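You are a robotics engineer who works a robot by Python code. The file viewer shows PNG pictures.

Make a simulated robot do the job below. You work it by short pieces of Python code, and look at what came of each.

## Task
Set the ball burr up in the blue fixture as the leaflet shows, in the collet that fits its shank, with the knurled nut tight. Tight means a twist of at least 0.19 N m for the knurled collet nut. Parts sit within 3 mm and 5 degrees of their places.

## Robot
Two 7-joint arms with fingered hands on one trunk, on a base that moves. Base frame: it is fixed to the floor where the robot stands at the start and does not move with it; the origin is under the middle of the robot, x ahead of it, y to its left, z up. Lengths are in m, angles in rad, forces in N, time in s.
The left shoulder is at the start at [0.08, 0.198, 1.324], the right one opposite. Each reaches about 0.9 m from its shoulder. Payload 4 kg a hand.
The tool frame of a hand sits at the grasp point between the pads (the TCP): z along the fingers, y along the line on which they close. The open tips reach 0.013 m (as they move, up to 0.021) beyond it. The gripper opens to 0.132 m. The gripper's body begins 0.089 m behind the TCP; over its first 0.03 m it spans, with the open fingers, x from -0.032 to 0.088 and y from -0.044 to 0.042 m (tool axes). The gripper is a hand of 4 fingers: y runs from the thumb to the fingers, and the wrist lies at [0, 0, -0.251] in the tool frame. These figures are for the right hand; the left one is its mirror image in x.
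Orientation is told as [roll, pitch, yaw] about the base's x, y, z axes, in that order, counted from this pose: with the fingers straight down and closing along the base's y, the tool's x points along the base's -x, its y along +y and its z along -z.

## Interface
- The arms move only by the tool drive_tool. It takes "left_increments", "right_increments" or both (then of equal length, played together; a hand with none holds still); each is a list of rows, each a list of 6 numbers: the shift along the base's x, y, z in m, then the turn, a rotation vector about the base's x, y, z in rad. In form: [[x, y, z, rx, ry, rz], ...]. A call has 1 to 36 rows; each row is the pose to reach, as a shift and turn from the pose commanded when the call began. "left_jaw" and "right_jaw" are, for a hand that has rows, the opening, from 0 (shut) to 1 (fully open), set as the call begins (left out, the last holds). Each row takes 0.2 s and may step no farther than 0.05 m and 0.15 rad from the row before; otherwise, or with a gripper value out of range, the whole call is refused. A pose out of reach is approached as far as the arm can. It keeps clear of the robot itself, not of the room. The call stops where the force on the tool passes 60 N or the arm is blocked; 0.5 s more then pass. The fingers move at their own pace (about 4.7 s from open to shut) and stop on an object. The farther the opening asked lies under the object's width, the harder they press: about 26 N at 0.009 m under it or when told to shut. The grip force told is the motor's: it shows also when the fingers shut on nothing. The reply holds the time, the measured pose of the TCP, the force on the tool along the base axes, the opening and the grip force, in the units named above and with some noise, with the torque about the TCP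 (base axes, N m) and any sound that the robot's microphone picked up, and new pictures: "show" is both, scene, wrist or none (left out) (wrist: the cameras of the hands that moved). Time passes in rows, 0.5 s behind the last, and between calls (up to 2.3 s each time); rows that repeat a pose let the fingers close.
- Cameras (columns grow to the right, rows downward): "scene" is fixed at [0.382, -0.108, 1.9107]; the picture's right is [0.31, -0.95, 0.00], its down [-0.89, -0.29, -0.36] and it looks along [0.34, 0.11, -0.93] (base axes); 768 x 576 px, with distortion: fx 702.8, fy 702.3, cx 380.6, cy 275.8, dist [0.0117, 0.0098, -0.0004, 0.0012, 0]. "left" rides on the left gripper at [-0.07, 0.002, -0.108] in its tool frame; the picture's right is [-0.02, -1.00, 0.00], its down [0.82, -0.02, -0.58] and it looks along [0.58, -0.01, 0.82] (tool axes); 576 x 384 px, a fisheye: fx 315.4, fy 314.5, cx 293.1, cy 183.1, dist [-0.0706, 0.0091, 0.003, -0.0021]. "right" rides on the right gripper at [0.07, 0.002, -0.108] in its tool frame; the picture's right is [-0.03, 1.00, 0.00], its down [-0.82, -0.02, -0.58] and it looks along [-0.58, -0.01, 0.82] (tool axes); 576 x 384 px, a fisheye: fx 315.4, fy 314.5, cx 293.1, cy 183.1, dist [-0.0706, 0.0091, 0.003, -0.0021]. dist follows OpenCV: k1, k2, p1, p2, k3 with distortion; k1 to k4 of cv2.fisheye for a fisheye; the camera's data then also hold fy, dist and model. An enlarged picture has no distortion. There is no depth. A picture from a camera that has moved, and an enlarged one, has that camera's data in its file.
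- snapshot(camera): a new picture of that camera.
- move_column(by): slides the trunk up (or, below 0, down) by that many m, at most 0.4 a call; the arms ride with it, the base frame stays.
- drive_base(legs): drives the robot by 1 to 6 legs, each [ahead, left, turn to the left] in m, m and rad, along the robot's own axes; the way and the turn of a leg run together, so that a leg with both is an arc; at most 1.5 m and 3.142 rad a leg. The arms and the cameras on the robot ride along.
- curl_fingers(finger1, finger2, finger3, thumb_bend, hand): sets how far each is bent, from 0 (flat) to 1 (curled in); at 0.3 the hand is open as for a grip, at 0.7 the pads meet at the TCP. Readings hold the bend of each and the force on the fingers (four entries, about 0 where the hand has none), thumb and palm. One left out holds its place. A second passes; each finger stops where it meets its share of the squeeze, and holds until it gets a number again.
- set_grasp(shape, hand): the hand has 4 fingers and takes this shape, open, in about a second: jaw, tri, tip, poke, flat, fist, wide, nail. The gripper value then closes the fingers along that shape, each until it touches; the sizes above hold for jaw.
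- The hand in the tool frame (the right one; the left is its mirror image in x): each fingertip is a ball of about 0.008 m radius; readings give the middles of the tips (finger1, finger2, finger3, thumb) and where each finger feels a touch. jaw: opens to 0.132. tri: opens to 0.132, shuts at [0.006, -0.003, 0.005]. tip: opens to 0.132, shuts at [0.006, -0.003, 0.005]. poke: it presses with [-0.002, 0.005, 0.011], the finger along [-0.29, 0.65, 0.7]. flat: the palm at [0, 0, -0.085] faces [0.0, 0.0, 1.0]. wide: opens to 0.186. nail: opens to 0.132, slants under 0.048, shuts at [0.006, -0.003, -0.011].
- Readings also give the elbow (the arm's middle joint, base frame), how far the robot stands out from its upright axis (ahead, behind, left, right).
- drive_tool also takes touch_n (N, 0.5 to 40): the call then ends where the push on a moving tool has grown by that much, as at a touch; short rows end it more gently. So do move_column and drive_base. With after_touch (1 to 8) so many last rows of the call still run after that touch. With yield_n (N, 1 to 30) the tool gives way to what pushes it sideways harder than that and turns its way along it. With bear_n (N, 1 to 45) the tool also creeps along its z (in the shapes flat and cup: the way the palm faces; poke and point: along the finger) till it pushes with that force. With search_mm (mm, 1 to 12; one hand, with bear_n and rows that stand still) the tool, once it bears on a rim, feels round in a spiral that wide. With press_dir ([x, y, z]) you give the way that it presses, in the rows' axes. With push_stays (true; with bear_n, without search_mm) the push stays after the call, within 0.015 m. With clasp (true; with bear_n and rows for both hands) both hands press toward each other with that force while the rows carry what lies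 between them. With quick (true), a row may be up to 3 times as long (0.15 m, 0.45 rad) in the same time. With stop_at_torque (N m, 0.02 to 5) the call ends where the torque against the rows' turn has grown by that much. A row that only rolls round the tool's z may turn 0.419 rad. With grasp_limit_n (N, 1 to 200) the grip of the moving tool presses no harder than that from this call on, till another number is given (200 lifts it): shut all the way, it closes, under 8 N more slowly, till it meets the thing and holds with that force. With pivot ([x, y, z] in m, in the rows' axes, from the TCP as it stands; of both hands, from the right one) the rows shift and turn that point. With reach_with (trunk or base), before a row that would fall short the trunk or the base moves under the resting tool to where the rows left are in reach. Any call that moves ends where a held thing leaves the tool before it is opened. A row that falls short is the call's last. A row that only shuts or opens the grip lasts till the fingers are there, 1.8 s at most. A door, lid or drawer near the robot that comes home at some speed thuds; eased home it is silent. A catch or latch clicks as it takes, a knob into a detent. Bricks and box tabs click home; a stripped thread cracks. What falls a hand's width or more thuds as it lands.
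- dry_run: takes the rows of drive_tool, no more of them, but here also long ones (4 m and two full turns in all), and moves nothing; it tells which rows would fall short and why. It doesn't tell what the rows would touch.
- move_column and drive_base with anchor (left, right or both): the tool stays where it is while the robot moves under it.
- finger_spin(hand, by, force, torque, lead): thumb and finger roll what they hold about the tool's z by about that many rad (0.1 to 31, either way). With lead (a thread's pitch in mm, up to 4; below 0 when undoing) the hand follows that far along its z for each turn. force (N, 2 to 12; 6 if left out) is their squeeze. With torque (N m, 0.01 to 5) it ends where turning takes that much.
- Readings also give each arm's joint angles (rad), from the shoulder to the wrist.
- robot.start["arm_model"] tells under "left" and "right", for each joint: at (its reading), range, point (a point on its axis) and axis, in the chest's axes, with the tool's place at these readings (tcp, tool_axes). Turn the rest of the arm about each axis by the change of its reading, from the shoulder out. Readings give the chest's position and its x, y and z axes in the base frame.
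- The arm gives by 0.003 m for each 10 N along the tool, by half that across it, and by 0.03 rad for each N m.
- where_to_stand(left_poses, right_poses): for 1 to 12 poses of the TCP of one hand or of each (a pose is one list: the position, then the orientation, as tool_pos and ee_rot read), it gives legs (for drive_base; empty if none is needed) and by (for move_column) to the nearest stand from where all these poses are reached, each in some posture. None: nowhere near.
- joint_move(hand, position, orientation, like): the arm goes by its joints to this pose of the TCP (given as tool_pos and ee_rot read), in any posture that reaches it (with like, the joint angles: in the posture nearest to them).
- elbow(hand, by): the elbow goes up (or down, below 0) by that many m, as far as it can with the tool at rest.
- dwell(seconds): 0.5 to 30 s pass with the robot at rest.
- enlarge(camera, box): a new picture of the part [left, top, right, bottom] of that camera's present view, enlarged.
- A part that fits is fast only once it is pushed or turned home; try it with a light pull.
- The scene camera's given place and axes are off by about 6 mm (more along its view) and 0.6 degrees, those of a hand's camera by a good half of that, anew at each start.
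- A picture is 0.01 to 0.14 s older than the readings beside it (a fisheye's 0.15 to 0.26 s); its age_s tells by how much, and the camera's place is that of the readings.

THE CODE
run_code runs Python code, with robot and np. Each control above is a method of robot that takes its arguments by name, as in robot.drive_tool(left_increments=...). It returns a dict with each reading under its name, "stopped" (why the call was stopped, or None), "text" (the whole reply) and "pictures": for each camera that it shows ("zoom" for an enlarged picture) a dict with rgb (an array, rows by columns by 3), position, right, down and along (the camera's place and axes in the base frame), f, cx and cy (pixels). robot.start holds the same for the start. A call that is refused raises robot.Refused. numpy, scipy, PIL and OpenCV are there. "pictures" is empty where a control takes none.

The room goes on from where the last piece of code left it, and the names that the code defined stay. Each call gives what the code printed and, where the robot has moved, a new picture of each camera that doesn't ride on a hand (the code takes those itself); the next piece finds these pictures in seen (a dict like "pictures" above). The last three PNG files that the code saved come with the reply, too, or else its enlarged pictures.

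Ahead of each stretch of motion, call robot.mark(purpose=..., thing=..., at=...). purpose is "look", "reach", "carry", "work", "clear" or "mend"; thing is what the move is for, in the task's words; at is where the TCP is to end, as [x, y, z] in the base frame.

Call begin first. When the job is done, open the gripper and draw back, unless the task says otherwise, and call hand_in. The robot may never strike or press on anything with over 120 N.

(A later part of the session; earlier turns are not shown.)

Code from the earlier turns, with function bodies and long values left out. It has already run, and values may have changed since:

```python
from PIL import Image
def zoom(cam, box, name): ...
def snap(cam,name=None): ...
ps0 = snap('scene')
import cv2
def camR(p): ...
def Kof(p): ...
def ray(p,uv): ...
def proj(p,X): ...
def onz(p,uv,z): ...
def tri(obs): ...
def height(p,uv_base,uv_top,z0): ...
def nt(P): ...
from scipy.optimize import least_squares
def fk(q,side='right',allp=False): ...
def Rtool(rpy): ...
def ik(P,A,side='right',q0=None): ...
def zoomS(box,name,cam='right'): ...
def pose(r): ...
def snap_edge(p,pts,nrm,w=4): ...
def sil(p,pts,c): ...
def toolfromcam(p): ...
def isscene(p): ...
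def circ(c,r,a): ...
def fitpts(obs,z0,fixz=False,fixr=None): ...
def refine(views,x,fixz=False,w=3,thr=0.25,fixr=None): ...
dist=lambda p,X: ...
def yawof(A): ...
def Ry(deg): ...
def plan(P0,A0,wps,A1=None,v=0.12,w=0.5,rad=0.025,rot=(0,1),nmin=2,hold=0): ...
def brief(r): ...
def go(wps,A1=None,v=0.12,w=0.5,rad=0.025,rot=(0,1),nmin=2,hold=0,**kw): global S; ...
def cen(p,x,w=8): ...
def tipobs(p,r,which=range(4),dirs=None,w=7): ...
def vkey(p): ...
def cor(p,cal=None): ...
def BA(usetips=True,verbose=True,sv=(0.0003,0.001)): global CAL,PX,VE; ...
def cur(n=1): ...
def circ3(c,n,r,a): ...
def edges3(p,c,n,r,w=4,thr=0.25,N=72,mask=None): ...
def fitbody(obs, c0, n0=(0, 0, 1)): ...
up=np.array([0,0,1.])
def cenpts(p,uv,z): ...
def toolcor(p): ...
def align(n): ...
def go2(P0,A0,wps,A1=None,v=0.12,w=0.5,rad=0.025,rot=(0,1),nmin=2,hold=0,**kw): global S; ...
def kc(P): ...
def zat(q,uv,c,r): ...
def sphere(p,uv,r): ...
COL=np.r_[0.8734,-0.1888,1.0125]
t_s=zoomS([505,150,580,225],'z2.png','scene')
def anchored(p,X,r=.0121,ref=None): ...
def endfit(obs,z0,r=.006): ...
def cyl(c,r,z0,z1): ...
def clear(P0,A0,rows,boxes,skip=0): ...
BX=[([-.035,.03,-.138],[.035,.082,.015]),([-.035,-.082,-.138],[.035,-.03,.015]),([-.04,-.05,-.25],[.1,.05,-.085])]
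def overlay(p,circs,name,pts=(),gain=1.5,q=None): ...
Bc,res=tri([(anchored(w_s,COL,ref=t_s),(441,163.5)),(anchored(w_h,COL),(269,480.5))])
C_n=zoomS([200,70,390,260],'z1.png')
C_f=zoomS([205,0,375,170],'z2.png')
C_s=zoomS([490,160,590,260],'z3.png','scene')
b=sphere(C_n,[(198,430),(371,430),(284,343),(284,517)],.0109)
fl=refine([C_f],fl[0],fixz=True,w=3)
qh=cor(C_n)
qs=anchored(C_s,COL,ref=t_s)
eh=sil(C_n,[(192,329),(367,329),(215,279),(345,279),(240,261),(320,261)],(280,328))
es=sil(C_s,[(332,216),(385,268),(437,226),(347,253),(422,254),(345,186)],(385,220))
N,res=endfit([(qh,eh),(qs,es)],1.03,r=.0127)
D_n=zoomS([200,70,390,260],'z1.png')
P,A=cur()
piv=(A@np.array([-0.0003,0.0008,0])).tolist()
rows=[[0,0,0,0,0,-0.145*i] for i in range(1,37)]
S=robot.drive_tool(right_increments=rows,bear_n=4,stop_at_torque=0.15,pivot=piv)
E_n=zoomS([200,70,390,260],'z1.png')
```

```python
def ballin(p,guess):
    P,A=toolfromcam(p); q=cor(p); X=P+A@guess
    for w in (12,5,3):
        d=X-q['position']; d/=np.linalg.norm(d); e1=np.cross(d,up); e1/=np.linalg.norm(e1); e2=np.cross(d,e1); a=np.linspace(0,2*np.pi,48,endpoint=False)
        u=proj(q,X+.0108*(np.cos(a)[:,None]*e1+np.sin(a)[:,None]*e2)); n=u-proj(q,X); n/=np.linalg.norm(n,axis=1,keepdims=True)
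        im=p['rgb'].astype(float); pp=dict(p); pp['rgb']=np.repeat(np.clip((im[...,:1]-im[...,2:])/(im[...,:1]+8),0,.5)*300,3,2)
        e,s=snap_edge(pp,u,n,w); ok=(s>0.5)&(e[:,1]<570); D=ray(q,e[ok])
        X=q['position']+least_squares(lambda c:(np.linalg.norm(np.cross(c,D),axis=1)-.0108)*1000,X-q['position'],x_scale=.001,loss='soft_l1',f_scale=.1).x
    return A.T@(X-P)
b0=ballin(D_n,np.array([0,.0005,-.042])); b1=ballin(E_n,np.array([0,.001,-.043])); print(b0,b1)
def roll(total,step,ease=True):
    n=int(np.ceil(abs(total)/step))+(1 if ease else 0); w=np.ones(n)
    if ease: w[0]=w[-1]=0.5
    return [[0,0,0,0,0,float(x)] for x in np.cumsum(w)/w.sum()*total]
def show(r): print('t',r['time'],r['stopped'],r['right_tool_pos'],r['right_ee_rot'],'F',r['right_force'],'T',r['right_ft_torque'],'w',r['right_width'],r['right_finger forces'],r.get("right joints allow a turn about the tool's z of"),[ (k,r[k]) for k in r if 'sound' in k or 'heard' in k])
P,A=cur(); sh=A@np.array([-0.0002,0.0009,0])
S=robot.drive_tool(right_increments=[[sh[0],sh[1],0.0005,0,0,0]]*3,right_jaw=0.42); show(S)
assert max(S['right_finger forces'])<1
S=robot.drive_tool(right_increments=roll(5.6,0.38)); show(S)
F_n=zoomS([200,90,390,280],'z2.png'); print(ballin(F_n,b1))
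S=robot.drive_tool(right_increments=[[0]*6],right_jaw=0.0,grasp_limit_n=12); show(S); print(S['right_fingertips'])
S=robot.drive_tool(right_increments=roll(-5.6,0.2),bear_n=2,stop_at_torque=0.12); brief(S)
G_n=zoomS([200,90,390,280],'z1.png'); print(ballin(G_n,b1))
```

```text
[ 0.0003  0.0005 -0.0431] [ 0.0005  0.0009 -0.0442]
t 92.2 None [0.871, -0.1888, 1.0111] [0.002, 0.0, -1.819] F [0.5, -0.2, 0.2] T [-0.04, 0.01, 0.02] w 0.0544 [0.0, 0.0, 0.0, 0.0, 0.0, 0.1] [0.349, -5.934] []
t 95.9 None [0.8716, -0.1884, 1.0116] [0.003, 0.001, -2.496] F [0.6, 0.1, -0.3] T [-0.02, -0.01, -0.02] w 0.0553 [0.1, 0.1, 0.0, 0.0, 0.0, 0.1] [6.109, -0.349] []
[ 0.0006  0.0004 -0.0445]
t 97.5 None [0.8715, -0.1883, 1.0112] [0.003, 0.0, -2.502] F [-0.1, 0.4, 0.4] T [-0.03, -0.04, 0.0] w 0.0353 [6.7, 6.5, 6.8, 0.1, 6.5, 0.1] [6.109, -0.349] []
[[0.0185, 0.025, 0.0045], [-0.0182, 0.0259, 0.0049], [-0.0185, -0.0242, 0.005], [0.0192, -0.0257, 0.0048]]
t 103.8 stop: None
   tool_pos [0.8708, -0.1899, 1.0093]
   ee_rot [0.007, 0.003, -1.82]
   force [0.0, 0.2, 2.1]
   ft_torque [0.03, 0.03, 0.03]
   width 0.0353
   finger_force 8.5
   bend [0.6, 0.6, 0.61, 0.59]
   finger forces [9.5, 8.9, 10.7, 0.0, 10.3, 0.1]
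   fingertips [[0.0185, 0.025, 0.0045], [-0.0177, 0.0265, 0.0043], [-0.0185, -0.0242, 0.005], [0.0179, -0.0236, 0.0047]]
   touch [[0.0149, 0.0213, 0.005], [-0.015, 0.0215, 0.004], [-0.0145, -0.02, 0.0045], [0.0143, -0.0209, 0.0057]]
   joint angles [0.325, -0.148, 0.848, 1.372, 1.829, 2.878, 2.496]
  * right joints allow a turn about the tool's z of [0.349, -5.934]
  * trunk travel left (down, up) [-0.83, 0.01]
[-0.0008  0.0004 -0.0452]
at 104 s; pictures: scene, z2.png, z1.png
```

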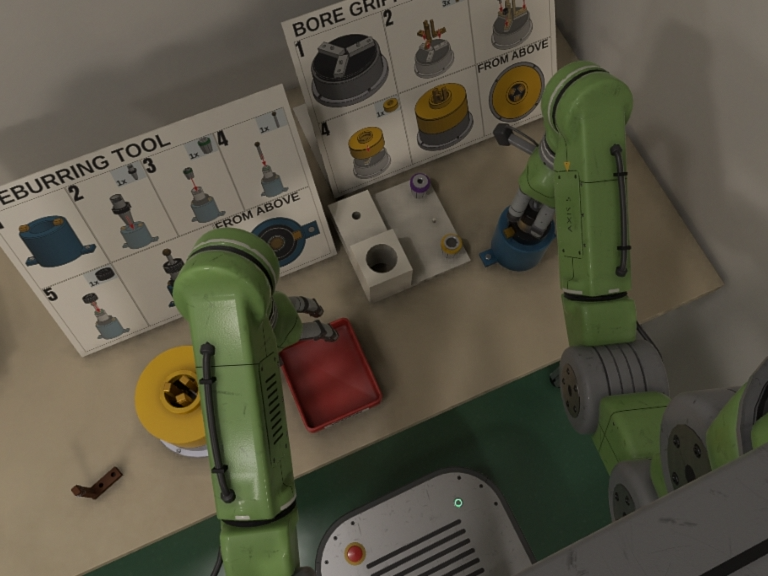

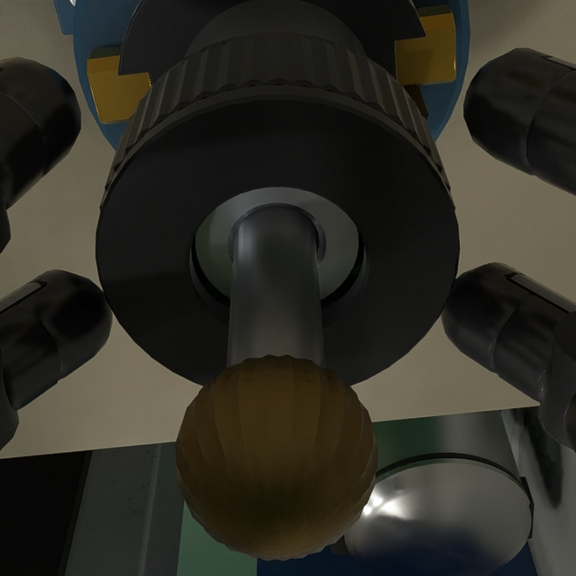

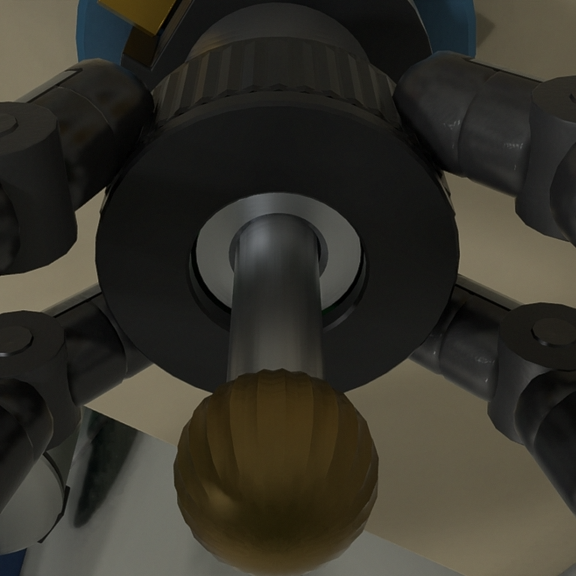

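```python
def stroke(total=5.6,step=0.18):
    global S
    S=robot.drive_tool(right_increments=[[0,0,0.0003,0,0,0]]*3,right_jaw=0.42); show(S)
    assert max(S['right_finger forces'])<1
    S=robot.drive_tool(right_increments=roll(total,0.38)); show(S)
    S=robot.drive_tool(right_increments=[[0]*6],right_jaw=0.0,grasp_limit_n=14); show(S)
    S=robot.drive_tool(right_increments=roll(-total,step),bear_n=2,stop_at_torque=0.12); brief(S)
stroke()
G_n=zoomS([200,90,390,280],'z1.png'); print(ballin(G_n,b1))
G_s=zoomS([490,160,590,260],'z3.png','scene')
```

```text
t 105.3 None [0.871, -0.19, 1.0095] [0.005, 0.005, -1.817] F [0.1, -0.6, 0.4] T [0.0, 0.02, 0.01] w 0.0566 [0.1, 0.0, 0.0, 0.0, 0.0, 0.0] [0.349, -5.934] []
t 109.3 None [0.8708, -0.1899, 1.0098] [0.001, 0.005, -2.498] F [0.0, 0.1, -0.1] T [0.01, -0.01, -0.01] w 0.0566 [0.0, 0.0, 0.0, 0.0, 0.0, 0.0] [6.109, -0.349] []
t 111.6 None [0.8708, -0.1901, 1.0094] [-0.001, 0.004, -2.498] F [-0.6, 1.2, 0.4] T [0.04, 0.0, -0.01] w 0.0358 [12.3, 10.2, 12.8, 0.0, 11.6, 0.0] [6.109, -0.349] []
t 118.7 stop: None
   tool_pos [0.8715, -0.1894, 1.0077]
   ee_rot [0.002, 0.002, -1.82]
   force [-0.6, -1.1, 2.7]
   ft_torque [0.0, 0.06, 0.04]
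   width 0.0354
   finger_force 14.2
   bend [0.6, 0.61, 0.6, 0.6]
   finger forces [13.3, 12.1, 15.0, 0.0, 12.6, 0.0]
   fingertips [[0.018, 0.0254, 0.0047], [-0.018, 0.0243, 0.0042], [-0.0179, -0.0239, 0.0052], [0.0188, -0.0234, 0.0036]]
   touch [[0.0164, 0.0209, 0.0037], [-0.0148, 0.0202, 0.0032], [-0.0162, -0.0196, 0.0053], [0.0153, -0.0188, 0.0046]]
   joint angles [0.326, -0.14, 0.831, 1.381, 1.826, 2.883, 2.491]
  * right joints allow a turn about the tool's z of [0.349, -5.934]
  * trunk travel left (down, up) [-0.83, 0.01]
[ 0.0005  0.0005 -0.0462]
at 119 s; pictures: scene, z1.png, z3.png
```

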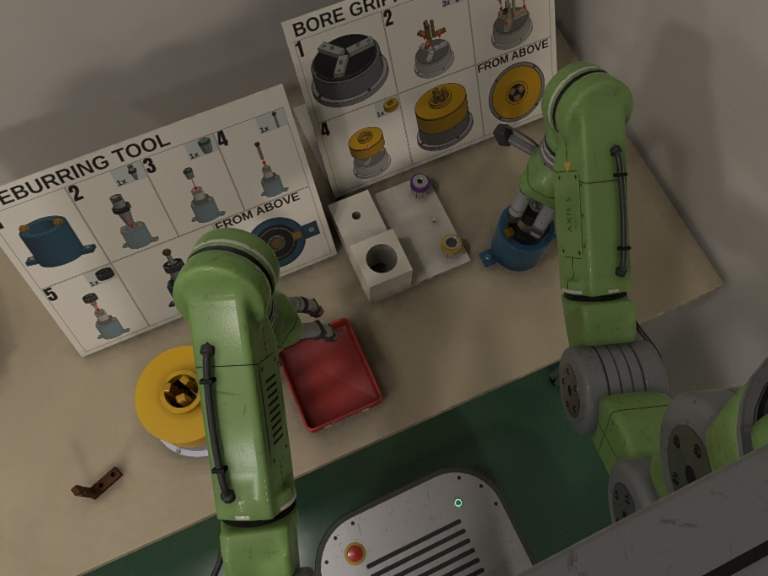

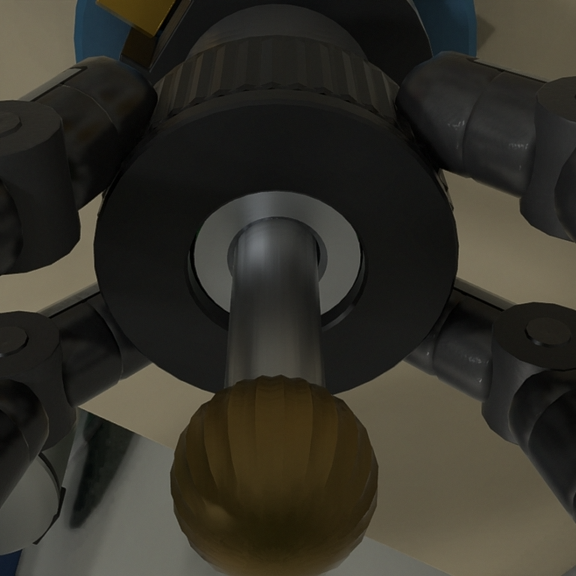

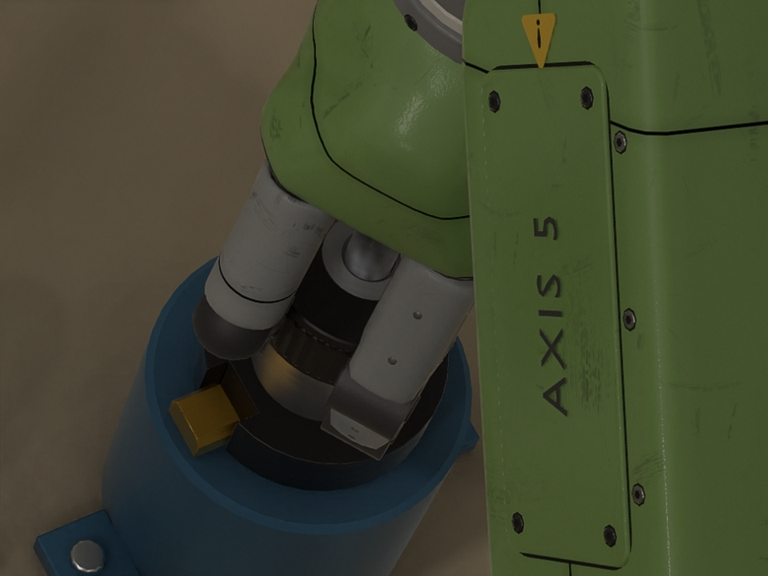

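```python
stroke(5.4,0.16)
G_n=zoomS([200,90,390,280],'z1.png'); print(ballin(G_n,b1))
G_s=zoomS([490,160,590,260],'z3.png','scene')
```

```text
t 120.3 None [0.8709, -0.1885, 1.008] [0.003, 0.004, -1.816] F [-0.8, 0.8, 0.1] T [0.01, 0.0, 0.0] w 0.0561 [0.0, 0.1, 0.1, 0.0, 0.0, 0.0] [0.349, -5.934] []
t 123.9 None [0.8713, -0.1883, 1.0077] [-0.002, 0.001, -2.697] F [-0.5, -0.8, 0.1] T [0.0, 0.03, 0.0] w 0.0562 [0.0, 0.1, 0.1, 0.0, 0.0, 0.0] [5.76, -0.524] []
t 125.5 None [0.8723, -0.1892, 1.0058] [-0.004, 0.0, -2.702] F [-0.1, 0.8, -0.9] T [0.05, -0.01, -0.02] w 0.0358 [7.3, 7.7, 8.3, 0.0, 6.9, 0.0] [5.76, -0.524] []
t 132.9 stop: None
   tool_pos [0.8732, -0.1883, 1.0044]
   ee_rot [-0.003, -0.001, -1.819]
   force [-1.1, -0.8, 0.0]
   ft_torque [-0.05, 0.0, 0.03]
   width 0.0361
   finger_force 14.0
   bend [0.61, 0.6, 0.6, 0.59]
   finger forces [13.3, 13.2, 15.3, 0.1, 11.4, 0.0]
   fingertips [[0.0181, 0.0245, 0.0034], [-0.019, 0.0251, 0.0044], [-0.0173, -0.0244, 0.0049], [0.0193, -0.024, 0.0037]]
   touch [[0.0144, 0.0208, 0.0042], [-0.015, 0.0218, 0.0036], [-0.0156, -0.0213, 0.0054], [0.015, -0.0198, 0.0037]]
   joint angles [0.328, -0.129, 0.812, 1.382, 1.829, 2.882, 2.489]
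  * right joints allow a turn about the tool's z of [0.349, -5.934]
  * trunk travel left (down, up) [-0.83, 0.01]
[ 0.0009  0.001  -0.0452]
at 133 s; pictures: scene, z1.png, z3.png
```

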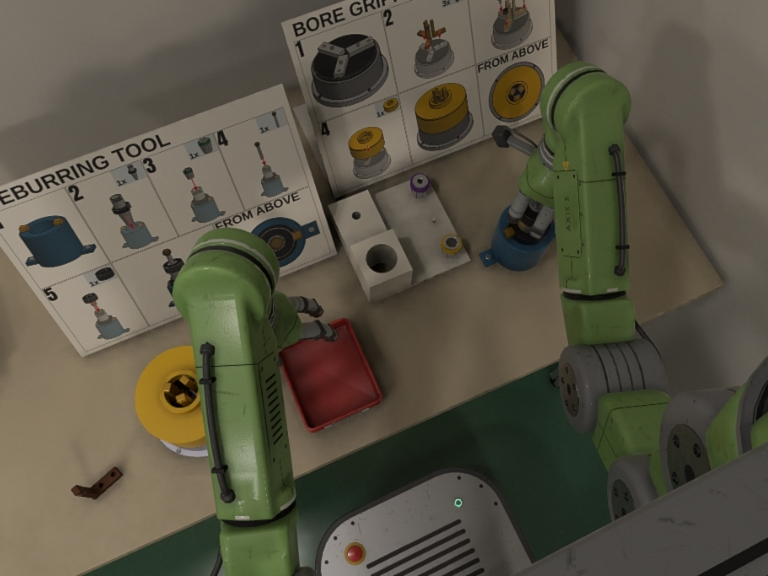

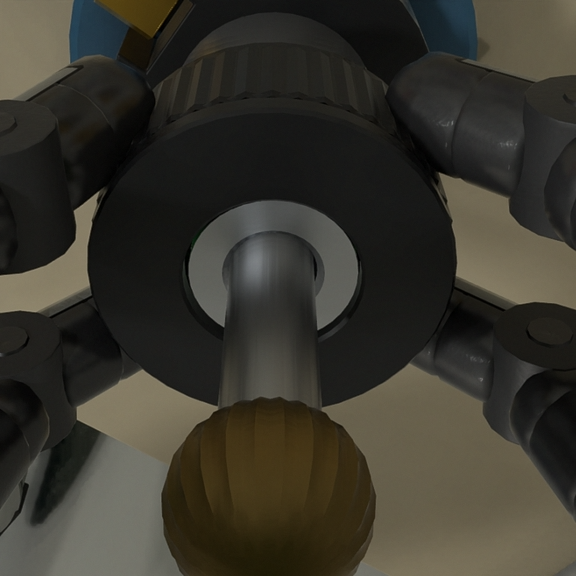

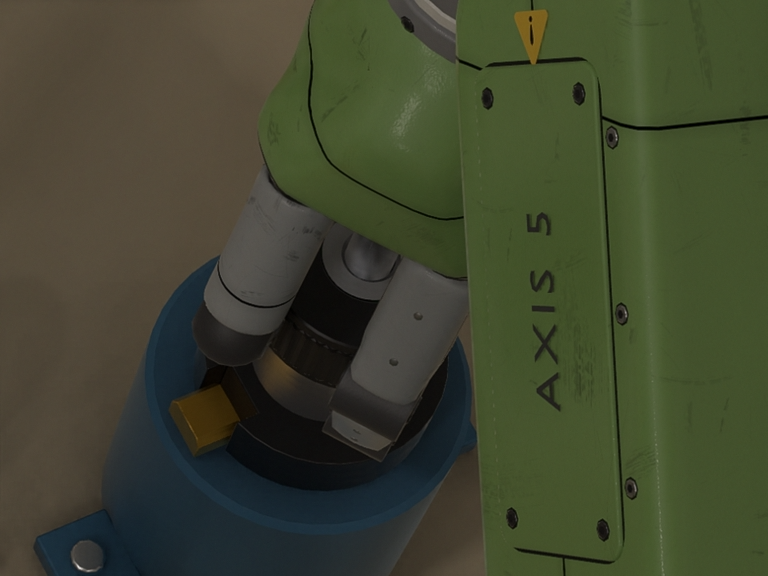

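```python
stroke(5.4,0.16)
G_n=zoomS([200,90,390,280],'z1.png')
G_s=zoomS([490,160,590,260],'z3.png','scene')
```

```text
t 134.4 None [0.8734, -0.1884, 1.0044] [-0.003, 0.004, -1.815] F [-0.8, 0.8, 0.4] T [-0.02, 0.0, 0.03] w 0.0555 [0.0, 0.0, 0.0, 0.1, 0.0, 0.0] [0.349, -5.934] []
t 138.1 None [0.8729, -0.189, 1.0037] [0.004, 0.001, -2.692] F [0.5, 0.0, -0.1] T [0.02, 0.0, 0.02] w 0.0556 [0.0, 0.0, 0.0, 0.0, 0.1, 0.0] [5.76, -0.524] []
t 139.7 None [0.8727, -0.1892, 1.0029] [0.004, 0.0, -2.696] F [-0.7, -0.5, 0.0] T [0.01, -0.01, 0.04] w 0.0338 [12.6, 13.4, 11.1, 0.1, 12.9, 0.0] [5.76, -0.524] []
t 144.7 stop: stopped in row 23 (right hand): the torque grew by the amount asked; the commanded pose is now the measured one
   tool_pos [0.8738, -0.1867, 1.0016]
   ee_rot [0.005, 0.004, 0.333]
   force [1.0, 0.1, 0.3]
   ft_torque [0.05, 0.0, -0.31]
   width 0.0344
   finger_force 13.5
   bend [0.6, 0.6, 0.6, 0.59]
   finger forces [12.8, 15.5, 12.2, 0.0, 14.7, 0.0]
   fingertips [[0.018, 0.0246, 0.0051], [-0.0176, 0.0233, 0.0046], [-0.0184, -0.0243, 0.0042], [0.0185, -0.024, 0.0052]]
   touch [[0.0174, 0.02, 0.0058], [-0.0161, 0.0202, 0.0046], [-0.0158, -0.0196, 0.0052], [0.0159, -0.02, 0.0042]]
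   joint angles [0.33, -0.171, 0.901, 1.304, 1.937, 2.77, 0.442]
  * right joints allow a turn about the tool's z of [2.618, -3.84]
  * trunk travel left (down, up) [-0.827, 0.013]
  * stopped in row 23 (right hand) the torque grew by the amount asked; the commanded pose is now the measured one
at 145 s; pictures: scene, z1.png, z3.png
```

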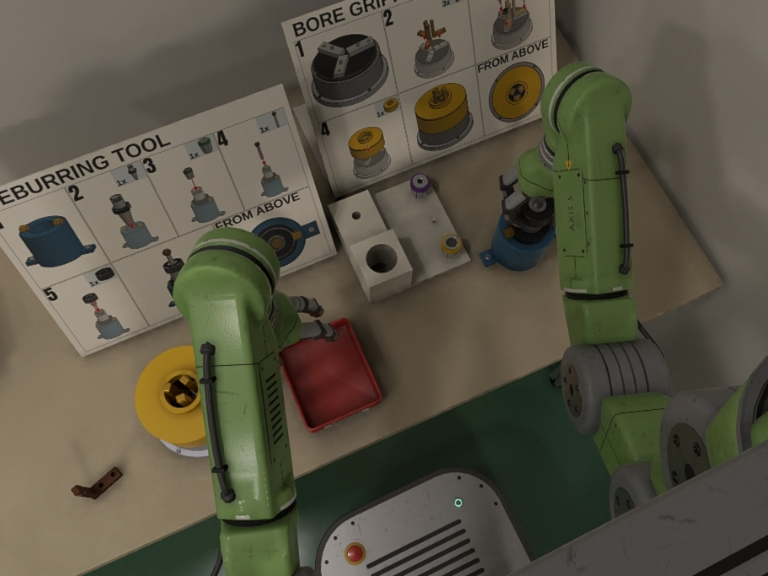

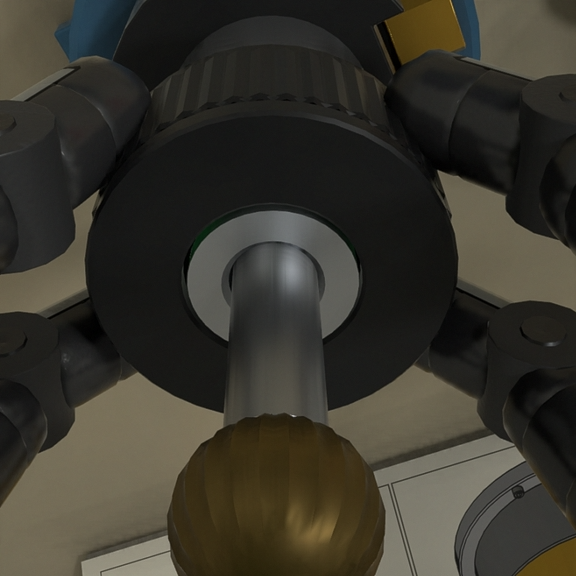

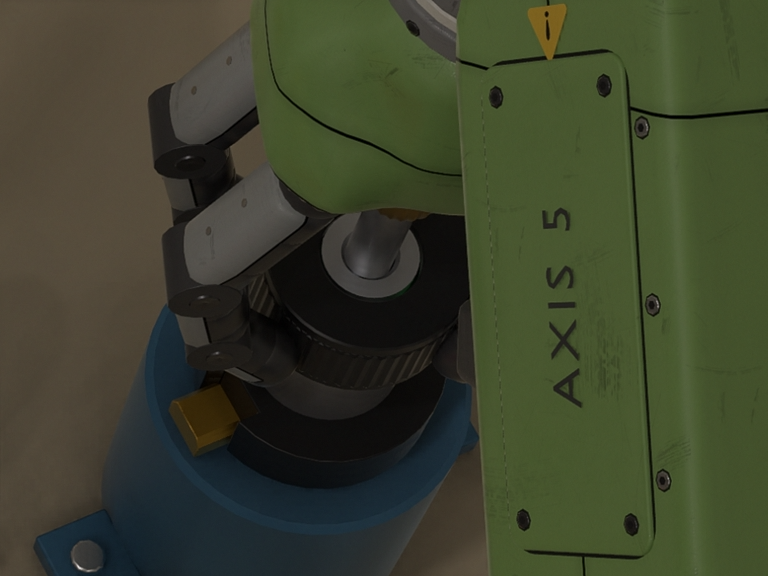

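```python
S=robot.dwell(seconds=0.5); show(S); print([l for l in S['text'].split('\n') if not l.startswith('left')])
t0=S['right_ft_torque'][2]
if t0<0.15:
    S=robot.drive_tool(right_increments=roll(-0.36,0.02,False),stop_at_torque=float(0.30-t0)); show(S)
G_n=zoomS([200,90,390,280],'z1.png')
```

```text
t 145.2 None [0.8738, -0.1867, 1.0017] [0.005, 0.004, 0.333] F [-0.2, 1.2, -0.6] T [0.03, 0.0, -0.27] w 0.0344 [12.7, 15.4, 12.2, 0.0, 14.9, 0.0] None []
['time: 145.2', 'right_tool_pos: [0.8738, -0.1867, 1.0017]', 'right_ee_rot: [0.005, 0.004, 0.333]', 'right_force: [-0.2, 1.2, -0.6]', 'right_mean force: [-0.24, 0.8, -0.25]', 'right_ft_torque: [0.03, 0.0, -0.27]', 'right_width: 0.0344', 'right_finger_force: 14.1', 'right_shape: jaw', 'right_bend: [0.6, 0.6, 0.6, 0.59]', 'right_finger forces: [12.7, 15.4, 12.2, 0.0, 14.9, 0.0]', 'right_fingertips: [[0.018, 0.0246, 0.0051], [-0.0176, 0.0233, 0.0046], [-0.0184, -0.0243, 0.0042], [0.0185, -0.024, 0.0052]]', 'right_touch: [[0.0159, 0.0194, 0.0056], [-0.0158, 0.0197, 0.0055], [-0.0169, -0.0196, 0.0048], [0.0167, -0.0198, 0.0057]]', 'right_joint angles: [0.33, -0.171, 0.899, 1.304, 1.937, 2.77, 0.443]', 'right_elbow: [0.6106, -0.3063, 1.1505]', 'trunk travel left (down, up): [-0.827, 0.013]', 'robot x, y, heading: [0.3144, -0.2585, 0.745]', 'stands out: [0.51, 0.275, 0.302, 0.394]', 'chest position: [0.3175, -0.2572, 1.417]', 'chest axes: [[0.7377, 0.6751, -0.0018], [-0.6751, 0.7377, 0.0004], [0.0016, 0.0009, 1.0]]']
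t 148.4 stopped in row 10 (right hand): the torque grew by the amount asked; the commanded pose is now the measured one [0.8738, -0.1868, 1.0017] [0.003, 0.011, 0.193] F [-0.2, 0.2, 0.6] T [0.0, 0.02, 0.42] w 0.0344 [15.6, 13.3, 16.5, 0.0, 14.4, 0.0] [2.443, -4.014] []
at 148 s; pictures: scene, z1.png
```

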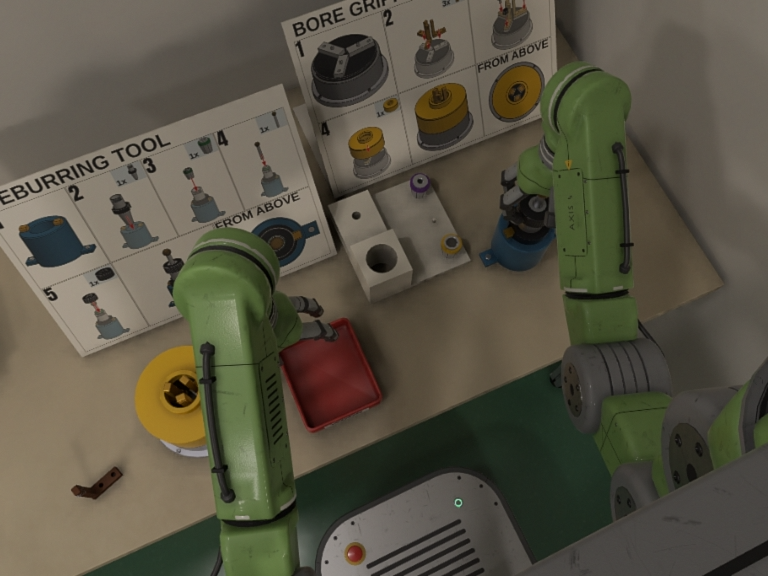

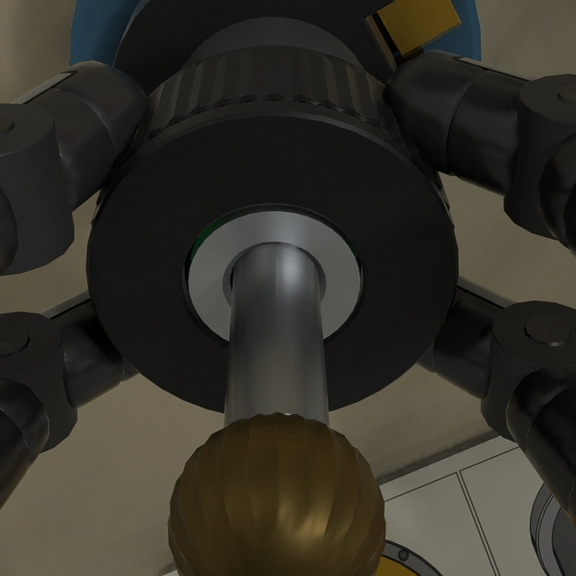

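```python
print([l for l in S['text'].split('\n') if not l.startswith(('left','right_'))])
P0,A0=cur(); end=[0.87,-0.30,1.088]
wps=[[P0[0],P0[1],1.104],[0.872,-0.25,1.098],end]
rows=plan(P0,A0,wps,Ry(20),v=0.09,rad=0.015,rot=(0.45,1))
txt=robot.dry_run(right_increments=rows)['text'];print(txt); print(clear(P0,A0,plan(P0,A0,wps,Ry(20),v=0.03,rad=0.015,rot=(0.45,1)),BX))
if txt.startswith('every'):
    robot.mark(purpose='clear',thing='knurled collet nut',at=end)
    S=robot.drive_tool(right_increments=[[0]*6],right_jaw=0.55); show(S)
    assert max(S['right_finger forces'])<1
    go(wps,Ry(20),v=0.09,rad=0.015,rot=(0.45,1))
    H_s=zoomS([470,170,590,280],'z1.png','scene'); prH=snap('right','r.png')
```

```text
['time: 148.4', "right joints allow a turn about the tool's z of: [2.443, -4.014]", 'trunk travel left (down, up): [-0.83, 0.01]', 'robot x, y, heading: [0.3144, -0.2585, 0.745]', 'stands out: [0.516, 0.275, 0.301, 0.394]', 'chest position: [0.3161, -0.2566, 1.4195]', 'chest axes: [[0.7377, 0.6751, -0.0015], [-0.6751, 0.7377, 0.0004], [0.0014, 0.0008, 1.0]]', 'stopped in row 10 (right hand): the torque grew by the amount asked; the commanded pose is now the measured one']
every row is in reach
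right fingertips at the last pose, as now bent (base frame): [[0.844, -0.282, 1.083], [0.878, -0.269, 1.083], [0.894, -0.316, 1.084], [0.861, -0.328, 1.083]]
{'burr': (np.float64(0.01), 31), 'holder': (np.float64(0.009), 0), 'fix': (np.float64(0.033), 0), 'yellow': (np.float64(0.082), 0), 'block': (np.float64(0.114), 0)}
t 149.8 None [0.8739, -0.1867, 1.0019] [0.005, 0.008, 0.178] F [0.2, 0.4, -0.1] T [0.03, -0.01, -0.02] w 0.0713 [0.0, 0.1, 0.1, 0.1, 0.0, 0.1] [2.443, -4.014] []
t 152.7 stop: None
   tool_pos [0.8678, -0.2995, 1.0871]
   ee_rot [0.003, 0.004, 0.343]
   force [0.1, -0.1, 0.1]
   ft_torque [0.01, 0.02, 0.0]
   width 0.0717
   finger_force 0.0
   bend [0.48, 0.48, 0.48, 0.49]
   finger forces [0.0, 0.1, 0.0, 0.0, 0.1, 0.0]
   fingertips [[0.0185, 0.0444, 0.0048], [-0.0179, 0.0443, 0.005], [-0.0171, -0.0437, 0.0044], [0.018, -0.0438, 0.005]]
   joint angles [0.606, -0.559, 1.649, 0.962, 1.874, 2.834, 0.096]
  * right joints allow a turn about the tool's z of [2.793, -3.142]
  * trunk travel left (down, up) [-0.83, 0.01]
now [ 0.8685 -0.299   1.0878] [ 0.2861  0.0911 19.6625] rows 12
at 153 s; pictures: scene, z1.png, r.png
```

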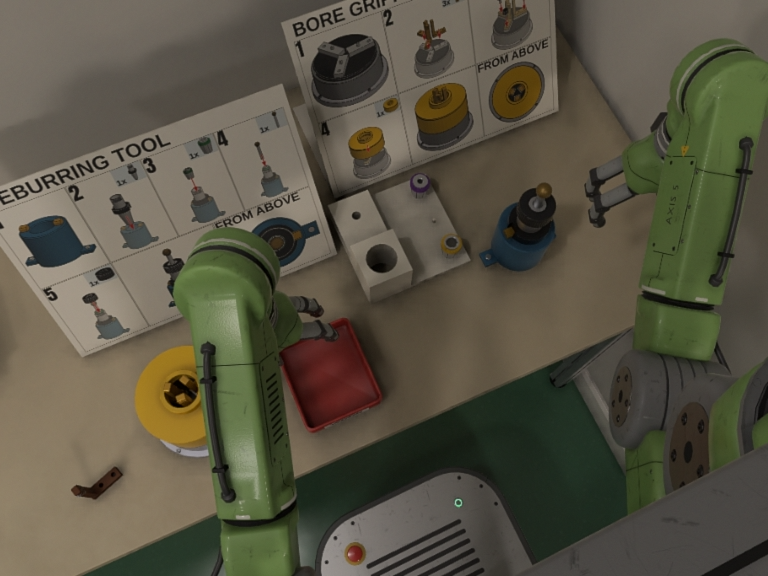

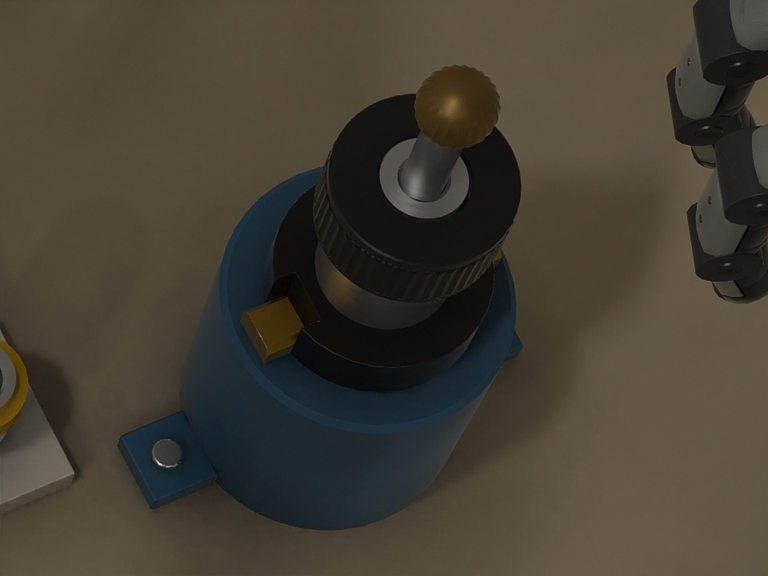

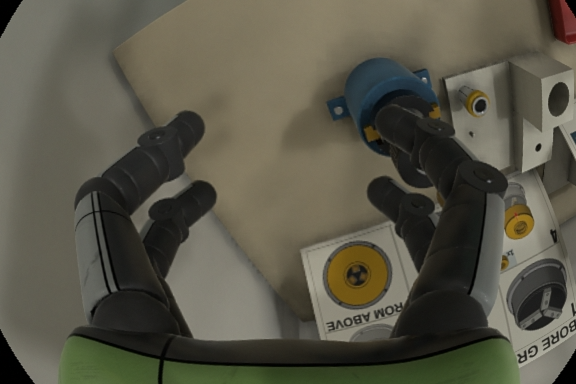

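```python
qs=anchored(H_s,COL,ref=t_s)
print('collet',refine([H_s],np.r_[COL,.0121],fixz=True,w=4))
print('nut',refine([H_s],np.r_[COL[:2],1.012,.0258],fixz=True,w=5))
print('ball',onz(qs,(457,106.5),Bc[2])-Bc)
sl=onz(qs,[(274,281),(297,274),(320,320),(302,330)],0.9555); ds=sl.mean(0)[:2]-COL[:2]; print('slot',np.degrees(np.arctan2(-ds[1],-ds[0])))
now=snap('scene')
a=cv2.resize(ps0['rgb'][0:470,40:600],None,fx=1,fy=1); b=now['rgb'][0:470,40:600]
Image.fromarray(np.hstack([a,b])).save('z1.png')
zoomS([492,215,532,250],'z2.png','scene');
```

```text
seen [ 0.8734 -0.1886  1.0125  0.012 ]
collet (array([ 0.8738, -0.1886,  1.0125,  0.0121]), np.float64(0.017), [72])
nut (array([ 0.8738, -0.1889,  1.012 ,  0.0259]), np.float64(0.147), [71])
ball [0.0003 0.     0.    ]
slot -48.665636444851714
at 153 s; pictures: z1.png, z2.png
```

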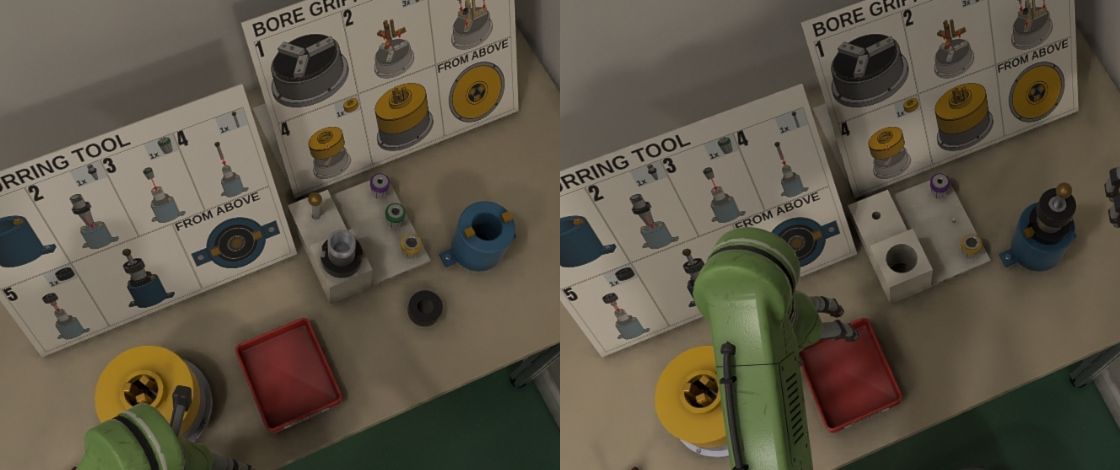

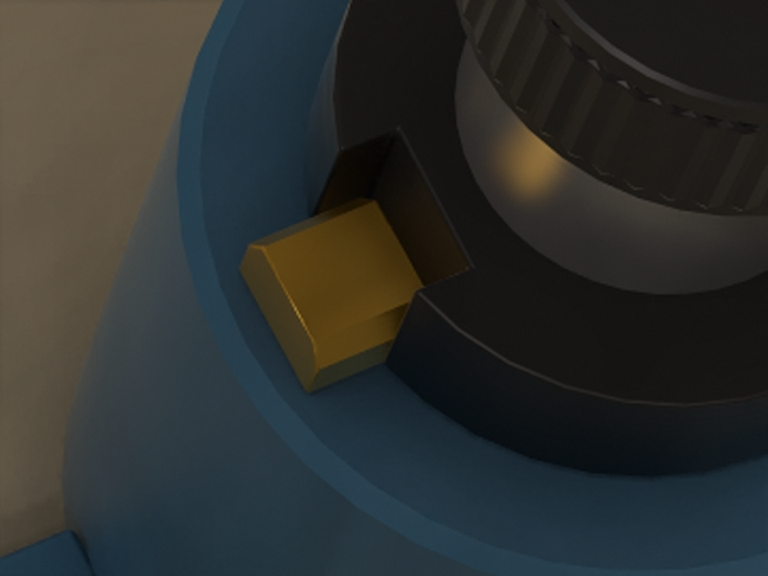

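Request:
hand_in()

```text
Handed in.
```

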